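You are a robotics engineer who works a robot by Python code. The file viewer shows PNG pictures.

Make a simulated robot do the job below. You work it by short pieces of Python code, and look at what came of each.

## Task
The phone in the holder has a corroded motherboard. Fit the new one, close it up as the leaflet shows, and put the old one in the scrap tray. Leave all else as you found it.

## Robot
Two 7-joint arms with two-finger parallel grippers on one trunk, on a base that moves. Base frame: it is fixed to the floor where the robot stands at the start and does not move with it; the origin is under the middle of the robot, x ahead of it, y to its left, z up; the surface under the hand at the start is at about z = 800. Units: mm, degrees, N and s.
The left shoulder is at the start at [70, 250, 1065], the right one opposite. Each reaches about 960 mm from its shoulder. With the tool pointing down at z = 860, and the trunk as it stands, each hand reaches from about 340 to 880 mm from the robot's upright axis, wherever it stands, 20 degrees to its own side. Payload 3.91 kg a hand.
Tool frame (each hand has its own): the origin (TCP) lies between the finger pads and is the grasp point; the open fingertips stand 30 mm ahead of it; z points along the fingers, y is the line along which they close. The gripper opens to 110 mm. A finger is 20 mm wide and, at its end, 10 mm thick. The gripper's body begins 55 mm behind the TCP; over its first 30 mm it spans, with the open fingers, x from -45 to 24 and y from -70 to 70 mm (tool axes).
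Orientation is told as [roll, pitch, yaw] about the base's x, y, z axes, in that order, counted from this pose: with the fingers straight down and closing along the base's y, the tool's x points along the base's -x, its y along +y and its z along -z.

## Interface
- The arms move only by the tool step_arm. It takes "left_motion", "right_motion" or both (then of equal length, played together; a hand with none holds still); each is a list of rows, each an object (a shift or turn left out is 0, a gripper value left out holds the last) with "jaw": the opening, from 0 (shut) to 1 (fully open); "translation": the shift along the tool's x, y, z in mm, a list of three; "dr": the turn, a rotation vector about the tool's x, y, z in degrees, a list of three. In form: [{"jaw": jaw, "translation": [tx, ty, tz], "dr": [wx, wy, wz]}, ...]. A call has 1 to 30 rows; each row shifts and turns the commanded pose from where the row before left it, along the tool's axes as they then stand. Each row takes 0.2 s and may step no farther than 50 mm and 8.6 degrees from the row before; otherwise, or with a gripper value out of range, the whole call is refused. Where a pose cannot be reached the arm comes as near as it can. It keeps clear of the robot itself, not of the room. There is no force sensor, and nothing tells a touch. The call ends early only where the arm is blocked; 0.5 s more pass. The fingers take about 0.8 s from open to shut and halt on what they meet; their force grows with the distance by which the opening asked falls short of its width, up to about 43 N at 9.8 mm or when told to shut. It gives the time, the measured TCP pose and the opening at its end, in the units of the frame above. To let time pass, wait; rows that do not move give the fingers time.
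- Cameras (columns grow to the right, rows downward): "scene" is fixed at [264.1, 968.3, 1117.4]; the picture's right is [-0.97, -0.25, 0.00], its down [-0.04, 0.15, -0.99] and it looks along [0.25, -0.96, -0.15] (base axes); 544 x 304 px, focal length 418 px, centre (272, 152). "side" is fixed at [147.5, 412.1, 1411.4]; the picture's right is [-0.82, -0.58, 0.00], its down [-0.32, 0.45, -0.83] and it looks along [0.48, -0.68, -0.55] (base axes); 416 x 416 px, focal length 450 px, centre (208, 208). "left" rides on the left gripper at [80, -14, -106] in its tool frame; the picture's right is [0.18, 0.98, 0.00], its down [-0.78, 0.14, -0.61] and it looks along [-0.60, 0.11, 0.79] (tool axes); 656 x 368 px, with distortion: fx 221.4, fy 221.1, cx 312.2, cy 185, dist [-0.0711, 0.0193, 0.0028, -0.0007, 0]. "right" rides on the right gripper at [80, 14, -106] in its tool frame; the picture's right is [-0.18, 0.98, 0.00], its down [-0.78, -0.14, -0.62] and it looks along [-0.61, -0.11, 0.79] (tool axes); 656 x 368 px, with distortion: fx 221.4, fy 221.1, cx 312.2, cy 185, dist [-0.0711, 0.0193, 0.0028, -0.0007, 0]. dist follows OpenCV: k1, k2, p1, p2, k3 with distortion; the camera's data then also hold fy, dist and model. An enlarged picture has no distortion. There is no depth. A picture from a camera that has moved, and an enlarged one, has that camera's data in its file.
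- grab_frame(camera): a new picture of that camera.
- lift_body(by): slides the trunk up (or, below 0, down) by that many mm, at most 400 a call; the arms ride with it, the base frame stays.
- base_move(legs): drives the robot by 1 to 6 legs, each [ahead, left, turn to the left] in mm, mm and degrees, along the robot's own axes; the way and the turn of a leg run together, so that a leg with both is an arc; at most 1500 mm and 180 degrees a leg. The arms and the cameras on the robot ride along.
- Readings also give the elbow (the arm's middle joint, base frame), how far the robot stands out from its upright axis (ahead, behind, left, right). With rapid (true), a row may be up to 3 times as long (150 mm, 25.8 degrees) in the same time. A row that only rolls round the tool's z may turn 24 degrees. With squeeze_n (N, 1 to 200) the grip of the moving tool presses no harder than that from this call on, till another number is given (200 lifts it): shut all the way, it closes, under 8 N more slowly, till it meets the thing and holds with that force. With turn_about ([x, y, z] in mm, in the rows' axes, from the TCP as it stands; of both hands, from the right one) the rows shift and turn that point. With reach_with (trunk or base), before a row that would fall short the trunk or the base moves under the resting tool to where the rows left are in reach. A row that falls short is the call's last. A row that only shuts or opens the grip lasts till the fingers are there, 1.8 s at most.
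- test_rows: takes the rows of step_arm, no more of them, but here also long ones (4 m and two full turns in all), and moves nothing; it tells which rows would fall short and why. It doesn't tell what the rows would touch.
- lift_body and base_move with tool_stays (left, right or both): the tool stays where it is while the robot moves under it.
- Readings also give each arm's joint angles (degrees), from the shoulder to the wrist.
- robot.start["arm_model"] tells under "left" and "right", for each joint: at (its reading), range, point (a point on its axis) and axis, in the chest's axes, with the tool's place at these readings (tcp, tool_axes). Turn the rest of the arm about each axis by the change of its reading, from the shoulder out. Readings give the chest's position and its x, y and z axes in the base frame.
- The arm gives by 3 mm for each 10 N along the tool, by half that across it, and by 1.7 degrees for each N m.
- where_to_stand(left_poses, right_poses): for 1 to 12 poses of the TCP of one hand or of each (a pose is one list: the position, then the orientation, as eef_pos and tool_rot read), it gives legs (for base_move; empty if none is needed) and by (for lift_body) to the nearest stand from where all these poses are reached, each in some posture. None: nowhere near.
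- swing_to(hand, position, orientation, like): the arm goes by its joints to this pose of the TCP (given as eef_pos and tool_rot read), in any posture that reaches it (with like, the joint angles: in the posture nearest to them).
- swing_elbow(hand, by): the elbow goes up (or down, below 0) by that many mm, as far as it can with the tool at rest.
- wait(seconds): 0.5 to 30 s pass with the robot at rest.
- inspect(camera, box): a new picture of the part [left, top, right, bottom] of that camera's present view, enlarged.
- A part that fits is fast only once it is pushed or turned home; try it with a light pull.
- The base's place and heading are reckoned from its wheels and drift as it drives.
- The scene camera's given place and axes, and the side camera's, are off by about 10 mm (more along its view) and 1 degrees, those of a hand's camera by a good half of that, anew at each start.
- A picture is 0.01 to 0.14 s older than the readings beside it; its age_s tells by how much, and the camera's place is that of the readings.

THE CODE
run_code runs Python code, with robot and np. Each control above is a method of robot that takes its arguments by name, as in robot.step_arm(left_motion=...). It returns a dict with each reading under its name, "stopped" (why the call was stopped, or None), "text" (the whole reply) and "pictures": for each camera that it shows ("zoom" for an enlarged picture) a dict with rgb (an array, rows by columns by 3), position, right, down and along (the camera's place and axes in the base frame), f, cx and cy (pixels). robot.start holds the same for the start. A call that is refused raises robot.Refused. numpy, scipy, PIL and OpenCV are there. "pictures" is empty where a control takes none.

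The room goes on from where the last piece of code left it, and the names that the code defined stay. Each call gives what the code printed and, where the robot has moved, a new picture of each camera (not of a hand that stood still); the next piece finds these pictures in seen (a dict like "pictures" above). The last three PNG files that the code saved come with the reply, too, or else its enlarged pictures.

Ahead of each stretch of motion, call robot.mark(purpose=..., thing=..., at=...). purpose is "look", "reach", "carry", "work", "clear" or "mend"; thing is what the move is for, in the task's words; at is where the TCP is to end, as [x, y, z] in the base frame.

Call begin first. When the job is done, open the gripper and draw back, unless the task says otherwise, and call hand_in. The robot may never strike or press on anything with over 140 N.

Request:
begin()

```text
The code runs in /workdir/runs/start0.
time_s: 0.0
left_eef_pos: [501.5, -2.6, 1064.0]
left_tool_rot: [0.1, 0.0, 0.1]
left_width: 110.1
left_joint angles: [105.9, 18.3, -80.2, 99.1, -72.5, 101.8, -96.0]
left_elbow: [438.5, 357.2, 1175.4]
right_eef_pos: [383.5, -432.5, 1015.4]
right_tool_rot: [0.1, 0.2, 0.0]
right_width: 109.9
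right_joint angles: [10.6, 113.9, 0.4, 126.0, -64.2, 85.3, -147.2]
right_elbow: [59.8, -615.5, 1227.8]
trunk travel left (down, up): [-500.0, 440.0]
robot x, y, heading: [2.0, 2.5, 0.0]
stands out: [546.0, 290.0, 422.0, 703.0]
chest position: [3.2, -0.6, 1063.7]
chest axes: [[1.0, 0.0, -0.003], [0.0, 1.0, 0.0015], [0.003, -0.0015, 1.0]]
at 0 s; pictures: scene, right, left, side
```

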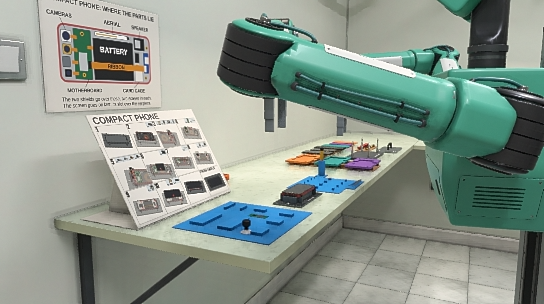

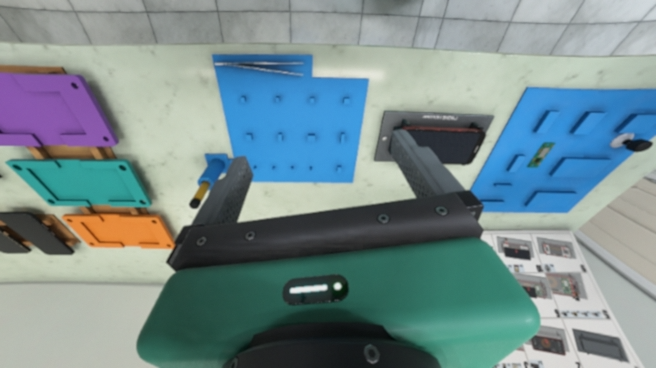

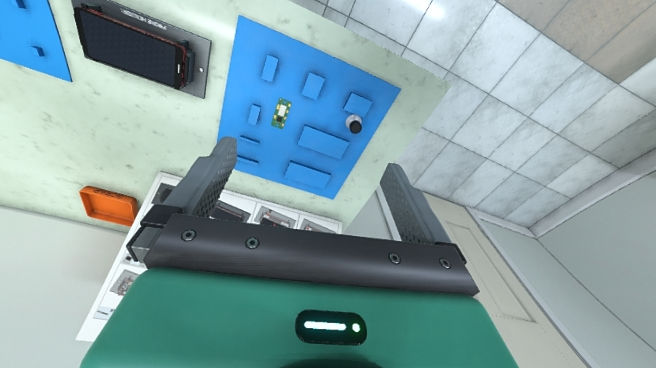

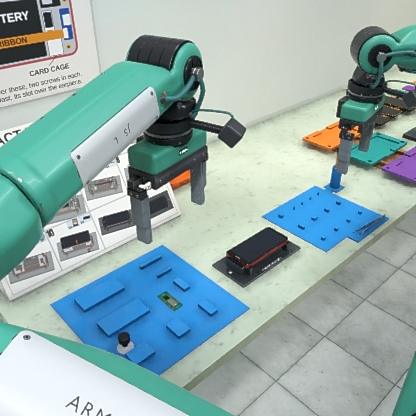

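```python
import json
print({k:v for k,v in robot.start.items() if k not in('pictures',)})
from PIL import Image
def sv(r,name,key='zoom'):
    p=r['pictures'][key]
    Image.fromarray(p['rgb']).save(name)
    return p
r=robot.inspect(camera='scene',box=[80,100,240,235]); p=sv(r,'a.png'); print({k:v for k,v in p.items() if k!='rgb'},p['rgb'].shape)
r=robot.inspect(camera='scene',box=[35,0,175,120]); p=sv(r,'b.png')
```

```text
{'stopped': None, 'text': 'time_s: 0.0\nleft_eef_pos: [501.5, -2.6, 1064.0]\nleft_tool_rot: [0.1, 0.0, 0.1]\nleft_width: 110.1\nleft_joint angles: [105.9, 18.3, -80.2, 99.1, -72.5, 101.8, -96.0]\nleft_elbow: [438.5, 357.2, 1175.4]\nright_eef_pos: [383.5, -432.5, 1015.4]\nright_tool_rot: [0.1, 0.2, 0.0]\nright_width: 109.9\nright_joint angles: [10.6, 113.9, 0.4, 126.0, -64.2, 85.3, -147.2]\nright_elbow: [59.8, -615.5, 1227.8]\ntrunk travel left (down, up): [-500.0, 440.0]\nrobot x, y, heading: [2.0, 2.5, 0.0]\nstands out: [546.0, 290.0, 422.0, 703.0]\nchest position: [3.2, -0.6, 1063.7]\nchest axes: [[1.0, 0.0, -0.003], [0.0, 1.0, 0.0015], [0.003, -0.0015, 1.0]]', 'time_s': 0.0, 'left_eef_pos': [501.5, -2.6, 1064.0], 'left_tool_rot': [0.1, 0.0, 0.1], 'left_width': 110.1, 'left_joint angles': [105.9, 18.3, -80.2, 99.1, -72.5, 101.8, -96.0], 'left_elbow': [438.5, 357.2, 1175.4], 'right_eef_pos': [383.5, -432.5, 1015.4], 'right_tool_rot': [0.1, 0.2, 0.0], 'right_width': 109.9, 'right_joint angles': [10.6, 113.9, 0.4, 126.0, -64.2, 85.3, -147.2], 'right_elbow': [59.8, -615.5, 1227.8], 'trunk travel left (down, up)': [-500.0, 440.0], 'robot x, y, heading': [2.0, 2.5, 0.0], 'stands out': [546.0, 290.0, 422.0, 703.0], 'chest position': [3.2, -0.6, 1063.7], 'chest axes': [[1.0, 0.0, -0.003], [0.0, 1.0, 0.0015], [0.003, -0.0015, 1.0]], 'arm_model': {'left':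 {'at': [105.87, 18.28, -80.18, 99.08, -72.55, 101.76, -96.03], 'range': [[-66.0, 170.0], [-23.0, 147.0], [-147.0, 147.0], [2.0, 144.0], [-164.0, 164.0], [-115.0, 115.0], [-172.0, 172.0]], 'point': [[66.8, 176.0, 0.3], [66.8, 251.6, 0.2], [176.3, 289.3, 31.6], [436.8, 358.5, 110.0], [467.8, 246.5, 140.4], [493.6, 1.7, 192.2], [493.9, 1.6, 137.2]], 'axis': [[0.0, -1.0, 0.0015], [-0.2764, 0.0014, 0.961], [-0.9125, -0.314, -0.262], [0.3238, -0.1633, -0.9319], [-0.1028, 0.9731, -0.2062], [0.9943, 0.1061, 0.005], [-0.0053, 0.0019, 1.0]], 'slides': [False, False, False, False, False, False, False], 'tcp': [494.6, 1.3, 2.2], 'tool_axes': [[-1.0, -0.001, -0.0053], [-0.001, 1.0, -0.0019], [0.0053, -0.0019, -1.0]]}, 'right': {'at': [10.57, 113.91, 0.39, 126.03, -64.24, 85.26, -147.25], 'range': [[-66.0, 170.0], [-23.0, 147.0], [-147.0, 147.0], [2.0, 144.0], [-164.0, 164.0], [-115.0, 115.0], [-172.0, 172.0]], 'point': [[66.8, -172.8, 0.8], [66.8, -248.4, 0.9], [57.7, -358.1, 48.8], [56.2, -613.8, 164.6], [165.7, -564.6, 163.9], [376.6, -428.8, 143.9], [376.8, -428.9, 88.9]], 'axis': [[0.0, -1.0, 0.0015], [-0.9825, -0.0003, -0.1864], [-0.0755, -0.9136, 0.3995], [-0.177, 0.4066, 0.8963], [0.838, 0.5398, -0.0793], [-0.5418, 0.8405, -0.0034], [0.0046, -0.0011, -1.0]], 'slides': [False, False, False, False, False, False, False], 'tcp': [377.5, -429.0, -46.1], 'tool_axes': [[-1.0, -0.0009, -0.0046], [-0.0009, 1.0, -0.0011], [0.0046, -0.0011, -1.0]]}}}
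{'position': array([ 264.1,  968.3, 1117.4]), 'right': array([-0.9675, -0.253 ,  0.    ]), 'down': array([-0.0382,  0.1462, -0.9885]), 'along': array([ 0.2501, -0.9564, -0.1512]), 'f': 940.4, 'cx': 524.2, 'cy': 117.1, 'age_s': 0.047} (304, 544, 3)
at 0 s; pictures: a.png, b.png
```

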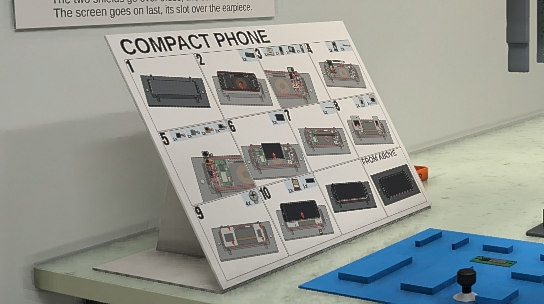

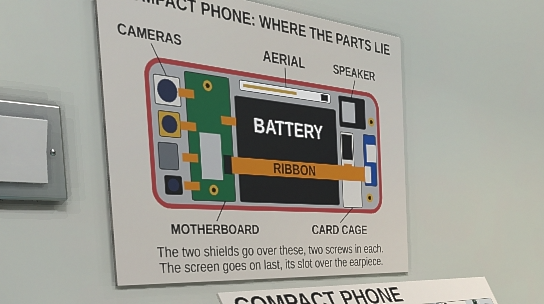

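```python
def zoom(cam,box,name=None,scale=1):
    r=robot.inspect(camera=cam,box=[float(b) if False else int(b) for b in box]); p=r['pictures']['zoom']
    if name:
        im=Image.fromarray(p['rgb'])
        if scale!=1: im=im.resize((int(im.width*scale),int(im.height*scale)),Image.LANCZOS)
        im.save(name)
    return p
zoom('scene',[90,115,160,160],'a.png',2)
zoom('scene',[140,112,210,157],'b.png',2)
zoom('scene',[105,145,175,190],'c.png',2)
```

```text
at 0 s; pictures: a.png, b.png, c.png
```

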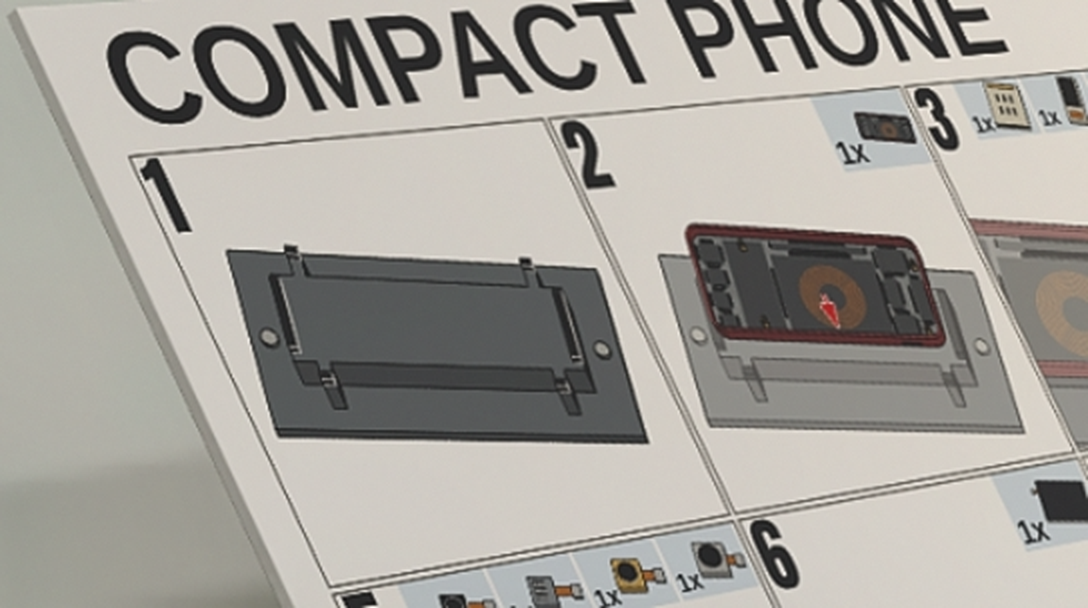

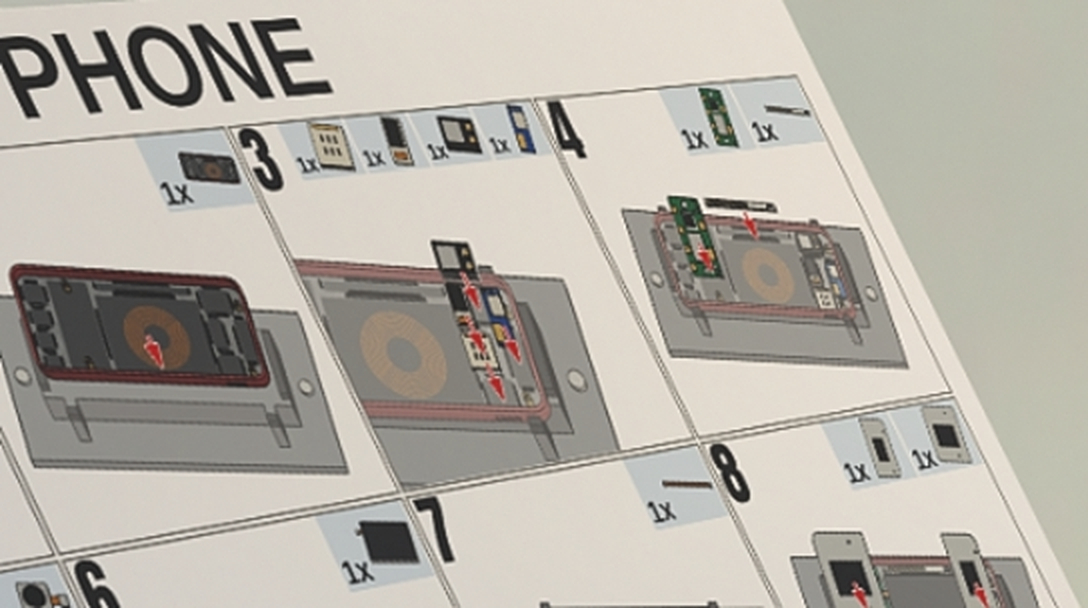

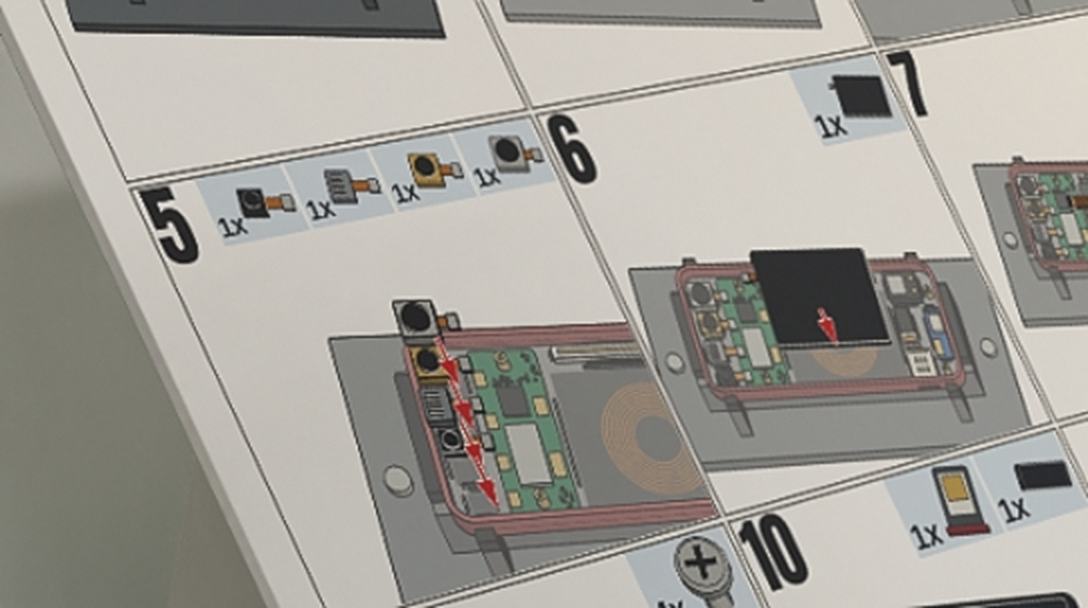

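```python
zoom('scene',[158,138,222,178],'a.png',2)
zoom('scene',[120,180,190,225],'b.png',2)
zoom('scene',[170,168,234,208],'c.png',2)
```

```text
at 0 s; pictures: a.png, b.png, c.png
```

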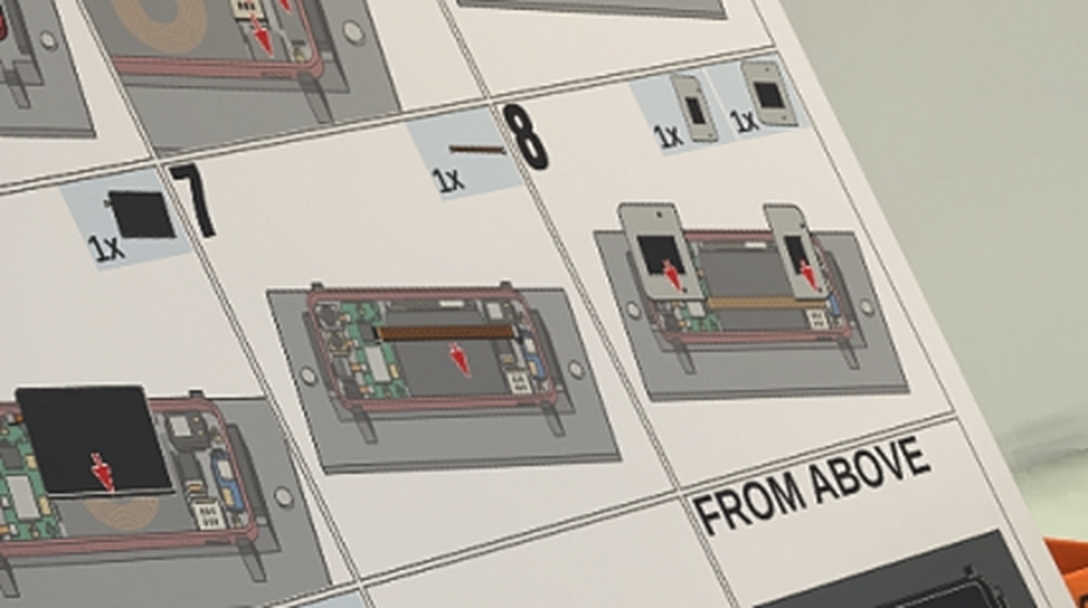

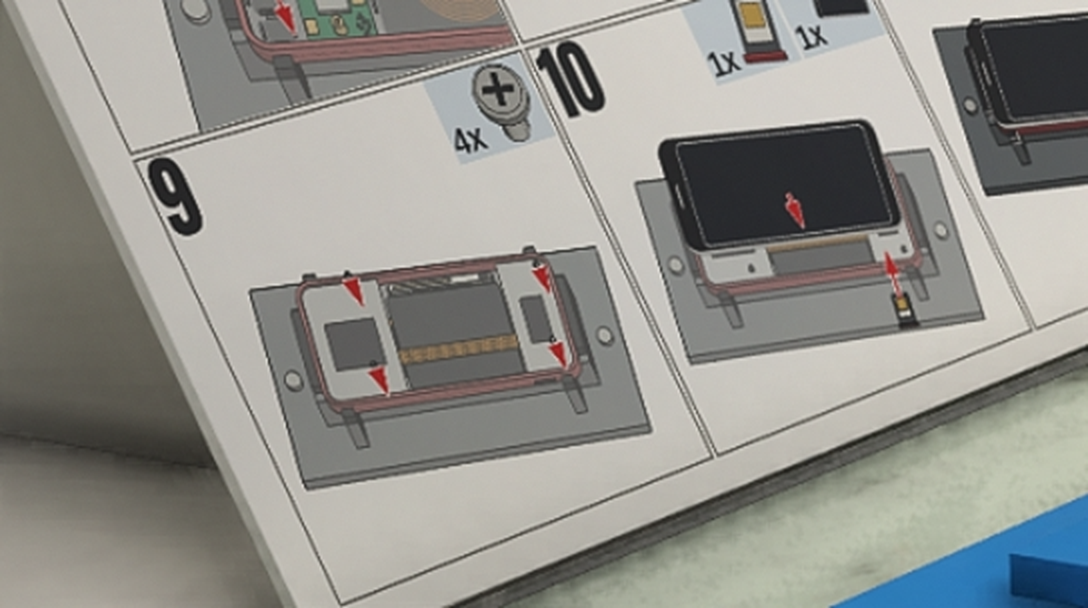

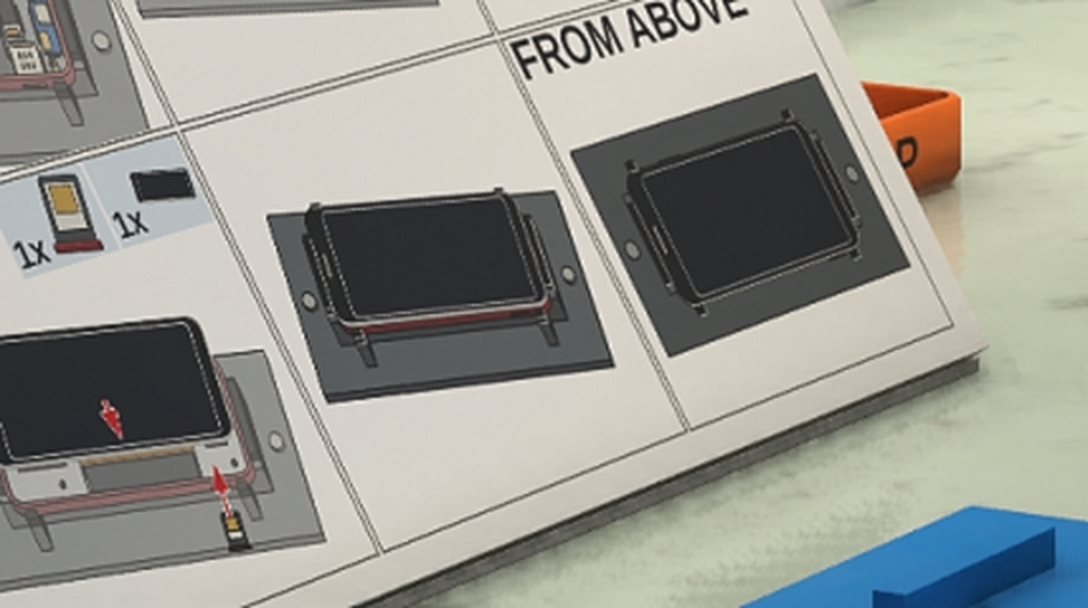

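```python
zoom('side',[205,215,305,295],'a.png',2)
zoom('side',[45,235,255,395],'b.png',2)
zoom('side',[255,155,395,265],'c.png',2)
```

```text
at 0 s; pictures: a.png, b.png, c.png
```

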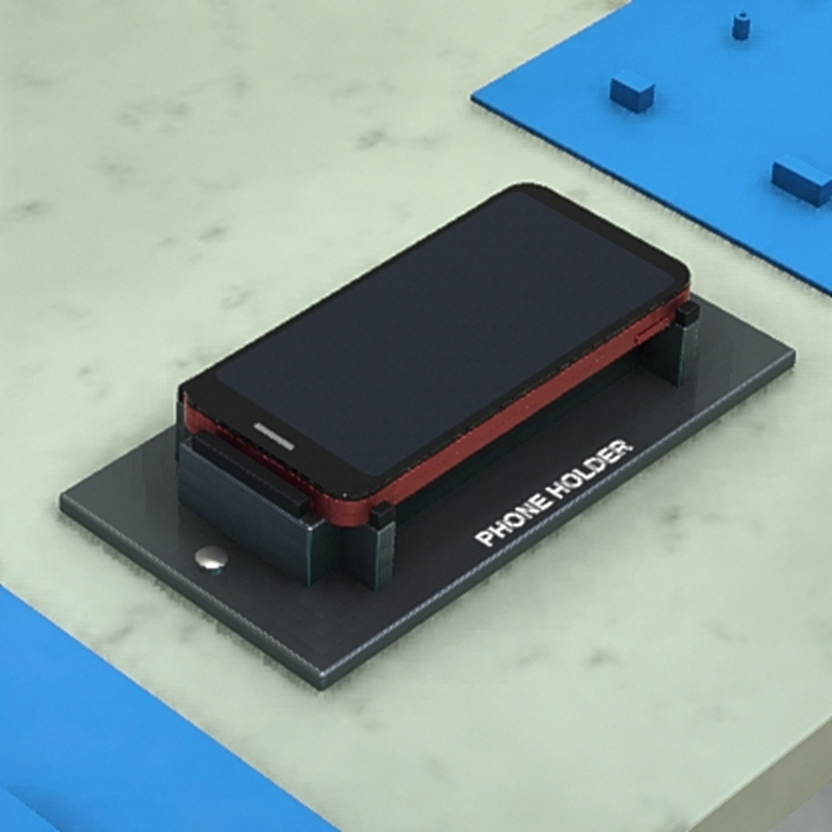

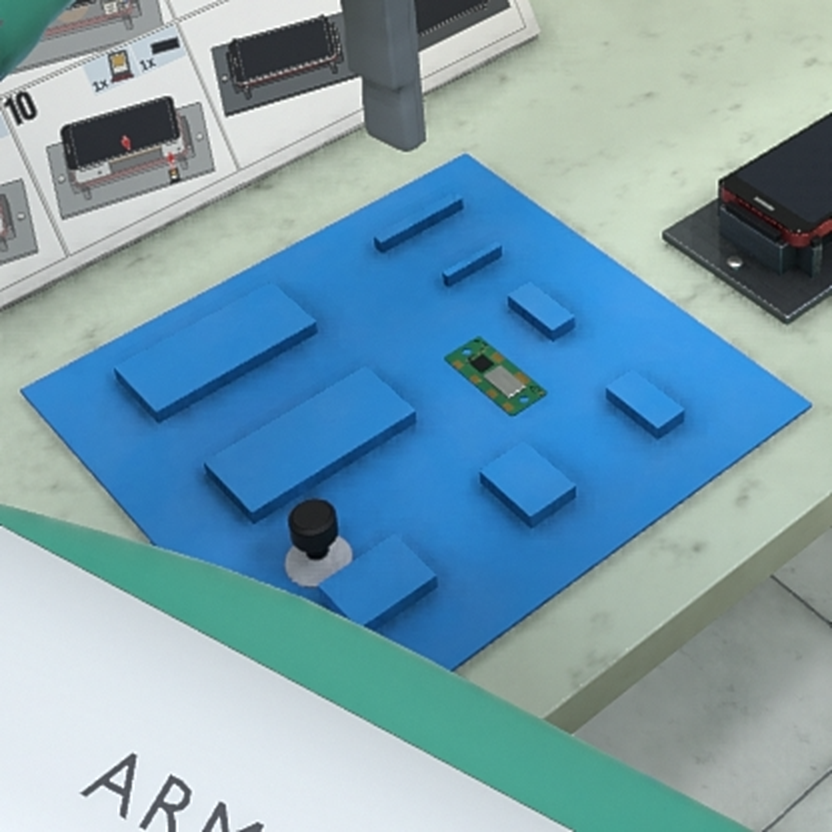

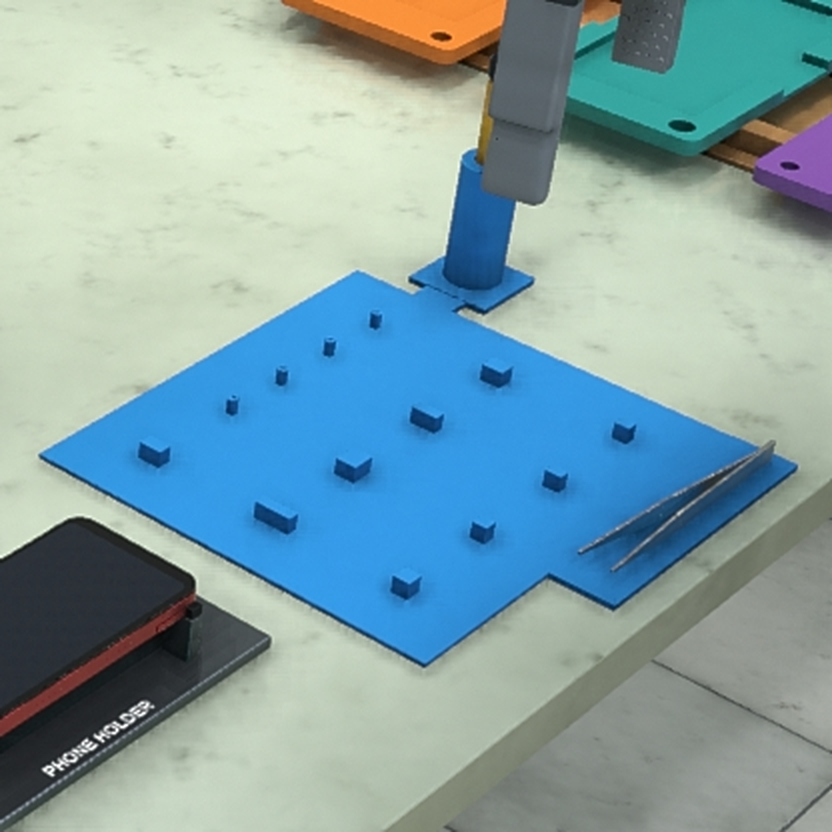

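```python
zoom('left',[60,0,230,110],'a.png',1.6)
zoom('left',[220,20,400,200],'b.png',1.6)
zoom('right',[180,45,380,215],'c.png',1.6)
```

```text
at 0 s; pictures: a.png, b.png, c.png
```

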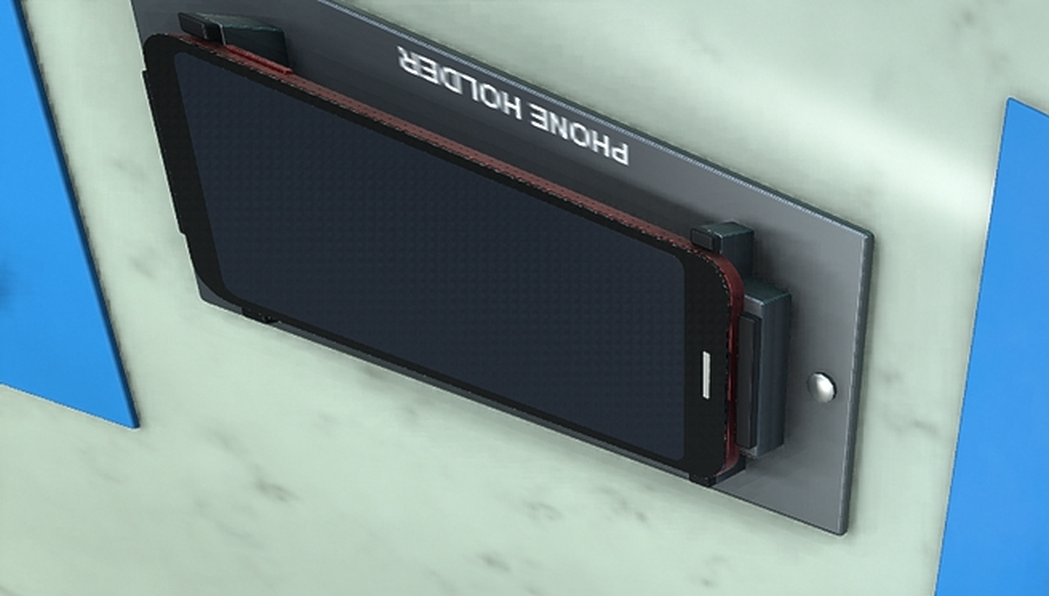

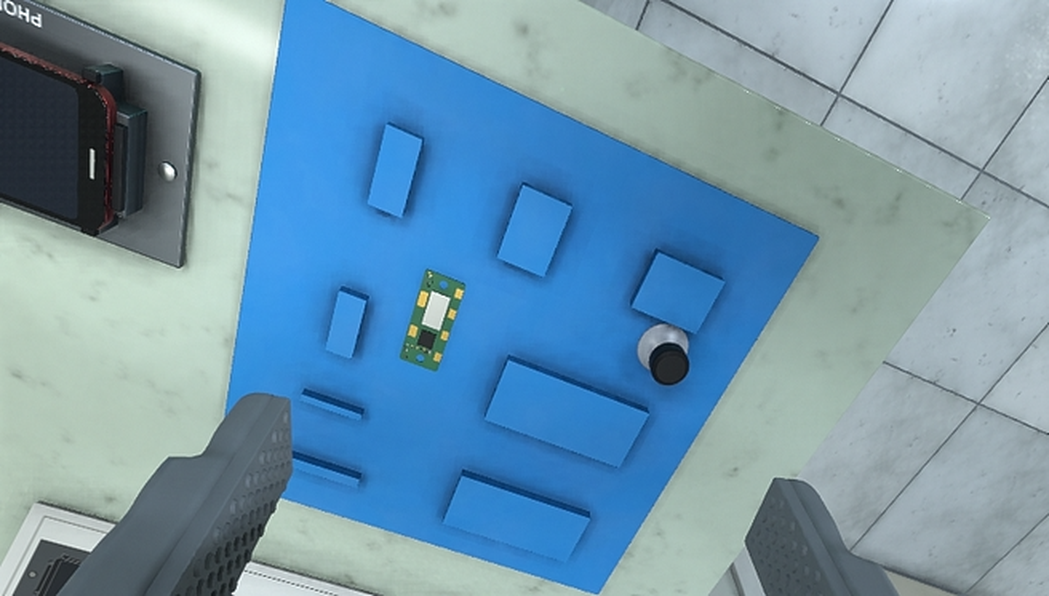

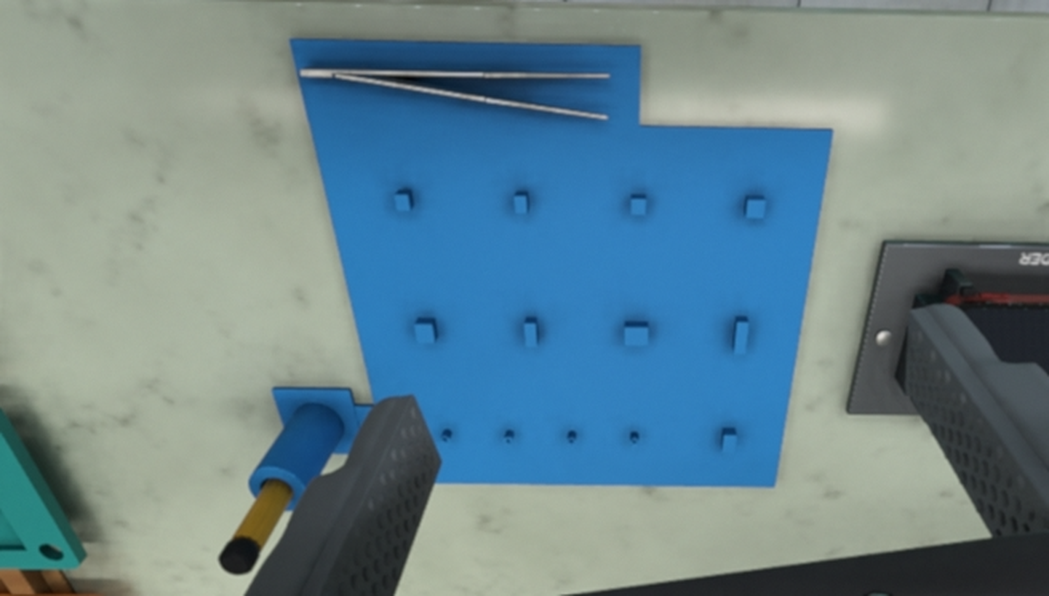

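```python
zoom('scene',[205,195,300,248],'a.png',2)
zoom('scene',[275,150,370,210],'b.png',2)
zoom('left',[255,88,310,138],'c.png',1.6)
```

```text
at 0 s; pictures: a.png, b.png, c.png
```

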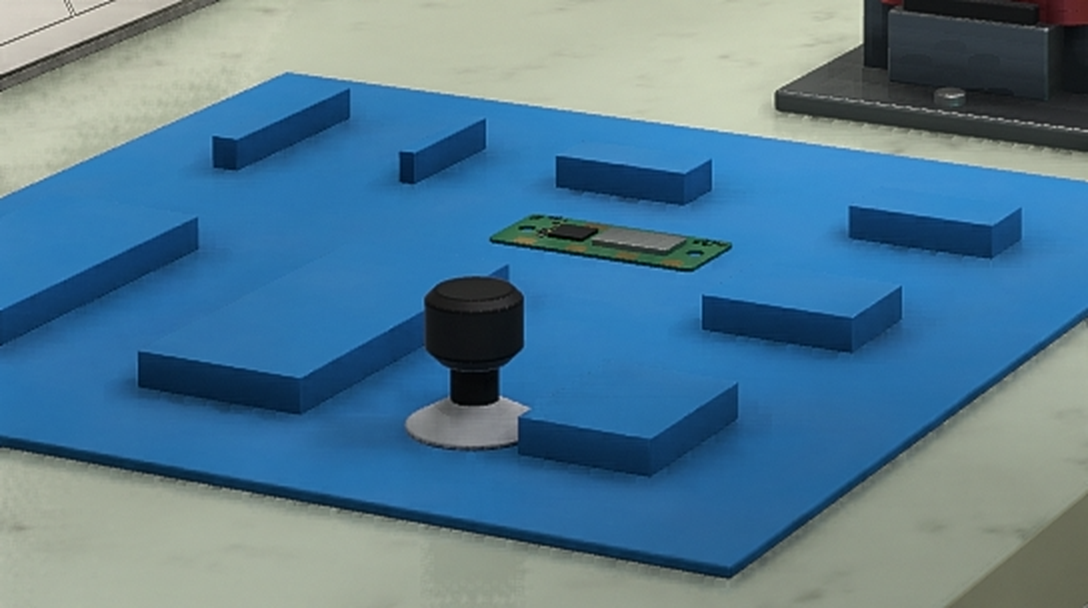

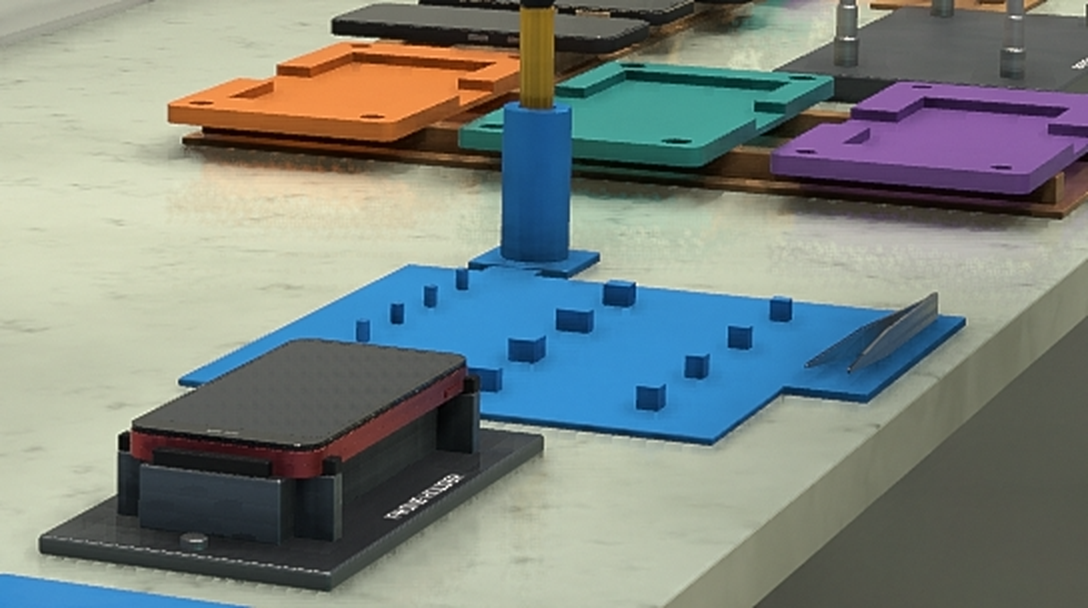

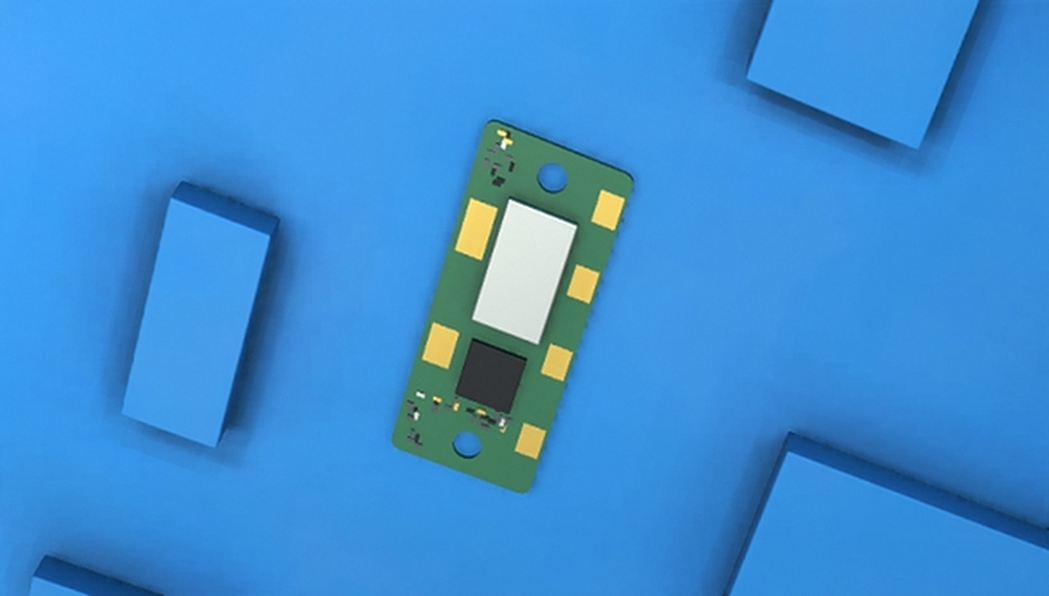

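```python
import cv2
from scipy.spatial.transform import Rotation as Rot
S=robot.start['pictures']
for k,p in S.items(): print(k,{a:b for a,b in p.items() if a!='rgb'})
def ray(p,u,v):
    if 'dist' in p and p['dist'] is not None:
        K=np.array([[p['f'],0,p['cx']],[0,p.get('fy',p['f']),p['cy']],[0,0,1]])
        x,y=cv2.undistortPoints(np.array([[[u,v]]],float),K,np.array(p['dist'],float))[0,0]
    else:
        x=(u-p['cx'])/p['f']; y=(v-p['cy'])/p['f']
    d=np.array(p['along'])+x*np.array(p['right'])+y*np.array(p['down'])
    return np.array(p['position'],float),d/np.linalg.norm(d)
def onz(p,u,v,z):
    o,d=ray(p,u,v); return o+d*(z-o[2])/d[2]
for n,c,u,v,z in [('holder c',"side",258,247,830),('holder c','left',130,45,830),('board','side',170,301,802),('board','left',282,113,802),('cup','side',126,347,802),('cup','left',352,121,802),('scrap','left',108,205,810),('scrap','side',180,180,810),('driver','side',335,188,802),('driver','right',216,165,802),('tw0','right',214,63,805),('tw1','right',303,64,805),('tw1','side',352,240,805),('tw0','side',385,219,805),('edge','left',448,85,800),('edge','left',330,20,800),('edge','right',330,47,800),('edge','right',100,43,800)]:
    print(n,c,onz(S[c],u,v,z).round(1))
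p=zoom('left',[70,175,150,235],'a.png',1.5); print({k:v for k,v in p.items() if k!='rgb'})
zoom('side',[0,0,110,110],'b.png',2)
zoom('scene',[300,125,400,182],'c.png',2)
```

```text
scene {'position': array([ 264.1,  968.3, 1117.4]), 'right': array([-0.9675, -0.253 ,  0.    ]), 'down': array([-0.0382,  0.1462, -0.9885]), 'along': array([ 0.2501, -0.9564, -0.1512]), 'f': 417.6, 'cx': 272.0, 'cy': 152.0, 'age_s': 0.047}
right {'position': array([ 305.4, -418.2, 1119.5]), 'right': array([0.1766, 0.9842, 0.0027]), 'down': array([ 0.777 , -0.1411,  0.6134]), 'along': array([ 0.6042, -0.1064, -0.7897]), 'f': 221.4, 'cx': 312.2, 'cy': 185.0, 'fy': 221.1, 'dist': array([-0.0711,  0.0193,  0.0028, -0.0007,  0.    ]), 'model': 'radial', 'age_s': 0.042}
left {'position': array([ 421.2,  -16.1, 1169. ]), 'right': array([-1.790e-01,  9.838e-01,  5.000e-04]), 'down': array([0.7761, 0.1409, 0.6145]), 'along': array([ 0.6046,  0.1104, -0.7889]), 'f': 221.4, 'cx': 312.2, 'cy': 185.0, 'fy': 221.1, 'dist': array([-0.0711,  0.0193,  0.0028, -0.0007,  0.    ]), 'model': 'radial', 'age_s': 0.023}
side {'position': array([ 147.5,  412.1, 1411.4]), 'right': array([-0.818 , -0.5752,  0.    ]), 'down': array([-0.3173,  0.4512, -0.8341]), 'along': array([ 0.4798, -0.6823, -0.5516]), 'f': 450.3, 'cx': 208.0, 'cy': 208.0, 'age_s': 0.047}
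holder c side [ 484.4 -246.9  830. ]
holder c left [ 487.3 -254.   830. ]
board side [554.4 -43.  802. ]
board left [559.5 -42.6 802. ]
cup side [547.3  82.  802. ]
cup left [551.9  77.8 802. ]
scrap left [ 837.4 -422.4  810. ]
scrap side [ 809.9 -399.7  810. ]
driver side [ 459.2 -611.8  802. ]
driver right [ 475.8 -615.5  802. ]
tw0 right [ 326.7 -549.6  805. ]
tw1 right [ 349.9 -437.3  805. ]
tw1 side [ 341.7 -416.   805. ]
tw0 side [ 307.1 -539.3  805. ]
edge left [463.1 214.  800. ]
edge left [416.6   8.2 800. ]
edge right [ 337.2 -400.3  800. ]
edge right [ 275.3 -685.3  800. ]
{'position': array([ 421.2,  -16.1, 1169. ]), 'right': array([-1.790e-01,  9.838e-01,  5.000e-04]), 'down': array([0.7761, 0.1409, 0.6145]), 'along': array([ 0.6046,  0.1104, -0.7889]), 'f': 1294.8, 'cx': 1570.9, 'cy': 67.2, 'age_s': 0.023}
at 0 s; pictures: a.png, b.png, c.png
```

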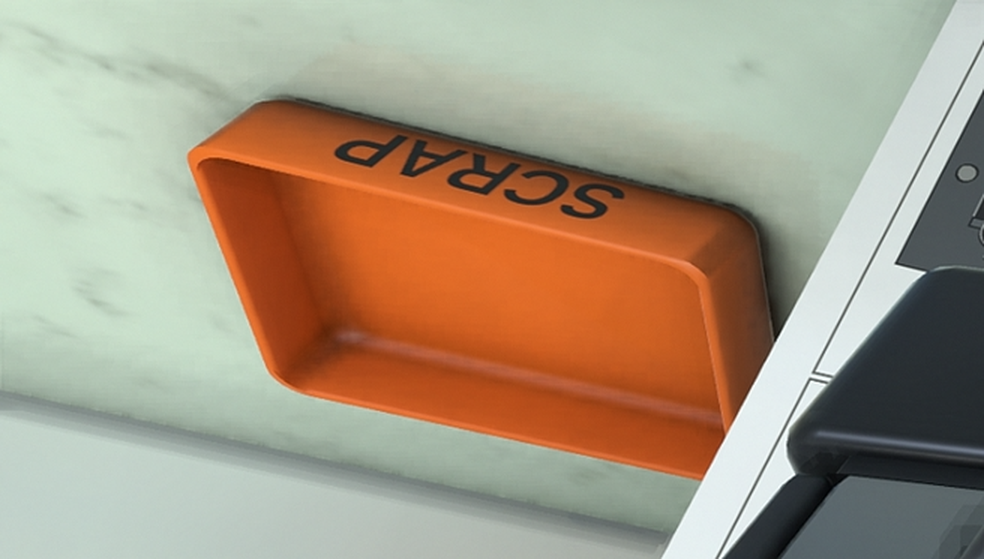

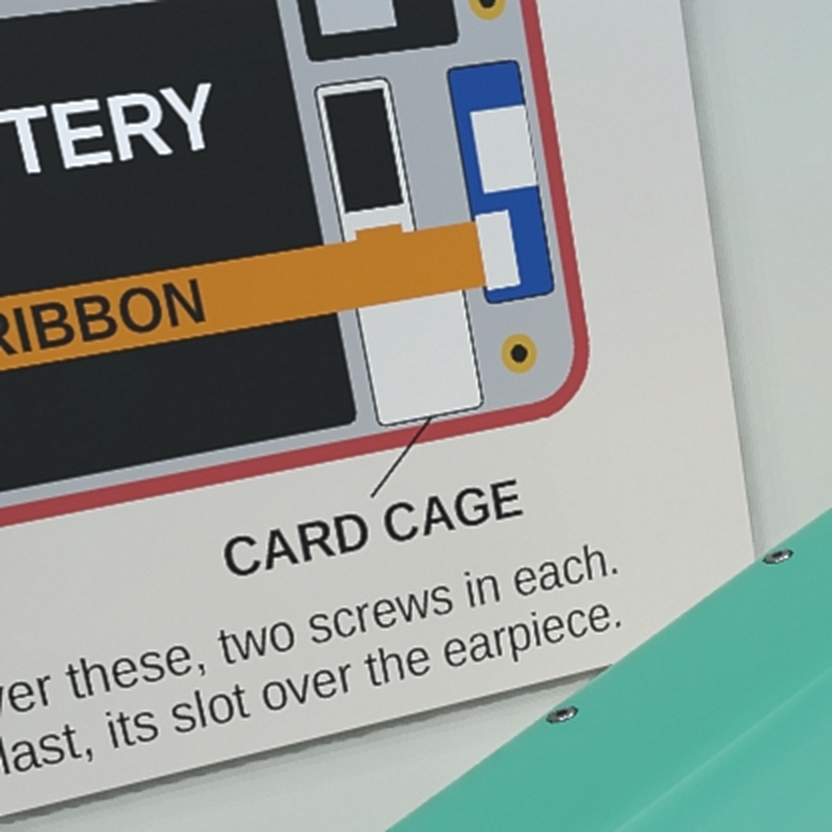

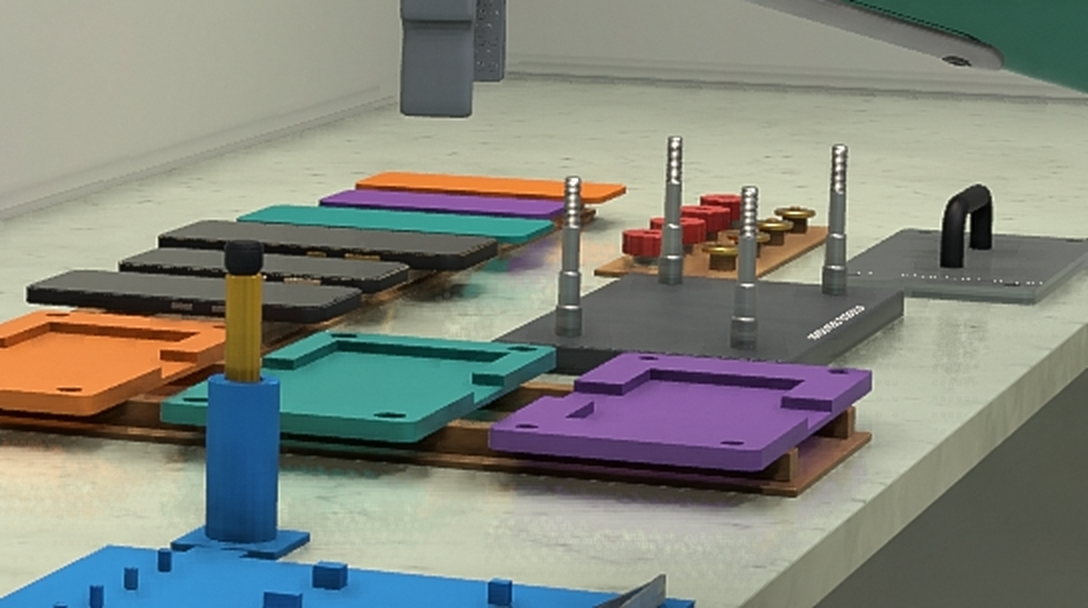

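```python
import time
SZ={'scene':(544,304),'side':(416,416),'left':(656,368),'right':(656,368)}
def proj(p,X):
    X=np.asarray(X,float); d=X-np.array(p['position'])
    x=d@np.array(p['right']); y=d@np.array(p['down']); z=d@np.array(p['along'])
    x=x/z;y=y/z
    if p.get('dist') is not None:
        k1,k2,p1,p2,k3=p['dist']; r2=x*x+y*y; g=1+k1*r2+k2*r2*r2+k3*r2**3
        x,y=x*g+2*p1*x*y+p2*(r2+2*x*x), y*g+p1*(r2+2*y*y)+2*p2*x*y
    return np.stack([p['cx']+p['f']*x,p['cy']+p.get('fy',p['f'])*y],-1)
def mosaic(cam,box,k=6):
    W,H=SZ[cam]; tw,th=W/k,H/k
    l,t,r_,b=box
    nx=max(1,int(np.ceil((r_-l)/(tw*0.88)))); ny=max(1,int(np.ceil((b-t)/(th*0.88))))
    tiles=[]
    for j in range(ny):
        for i in range(nx):
            cx=l+(i+.5)*(r_-l)/nx; cy=t+(j+.5)*(b-t)/ny
            cx=min(max(cx,tw/2),W-tw/2); cy=min(max(cy,th/2),H-th/2)
            tiles.append(zoom(cam,[round(cx-tw/2),round(cy-th/2),round(cx+tw/2),round(cy+th/2)]))
    f=S[cam]['f']*k
    x0=min(-q['cx']/q['f'] for q in tiles); x1=max((W-q['cx'])/q['f'] for q in tiles)
    y0=min(-q['cy']/q['f'] for q in tiles); y1=max((H-q['cy'])/q['f'] for q in tiles)
    w,h=int((x1-x0)*f),int((y1-y0)*f); cx,cy=-x0*f,-y0*f
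    acc=np.zeros((h,w,3),np.float32); wt=np.zeros((h,w),np.float32)
    m=np.minimum.outer(np.minimum(np.arange(H),np.arange(H)[::-1]),np.minimum(np.arange(W),np.arange(W)[::-1])).astype(np.float32)+.01
    for q in tiles:
        s=f/q['f']; M=np.array([[s,0,cx-s*q['cx']+.5*s-.5],[0,s,cy-s*q['cy']+.5*s-.5]])
        a=cv2.warpAffine(q['rgb'].astype(np.float32),M,(w,h),flags=cv2.INTER_CUBIC,borderMode=cv2.BORDER_REPLICATE); mm=cv2.warpAffine(m,M,(w,h))
        acc+=a*mm[...,None]; wt+=mm
    out=dict(tiles[0]); out.update(rgb=np.clip(acc/np.maximum(wt,1e-6)[...,None],0,255).astype(np.uint8),f=f,cx=cx,cy=cy,cam=cam)
    return out
t=time.time()
M0={}
M0['side']=mosaic('side',[45,150,400,395]); print(time.time()-t)
M0['scene']=mosaic('scene',[165,150,370,250]); print(time.time()-t)
M0['left']=mosaic('left',[0,0,420,230]); print(time.time()-t)
M0['right']=mosaic('right',[180,40,656,220]); print(time.time()-t)
for k in M0: Image.fromarray(M0[k]['rgb']).save('m0_%s.jpg'%k,quality=95); print(k,M0[k]['rgb'].shape)
```

```text
14.036436557769775
16.85658574104309
32.86585068702698
48.8644380569458
side (1596, 2190, 3)
scene (708, 1369, 3)
left (1538, 2793, 3)
right (1275, 3096, 3)
at 0 s; pictures: 103_zoom.png, 104_zoom.png, 105_zoom.png
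```

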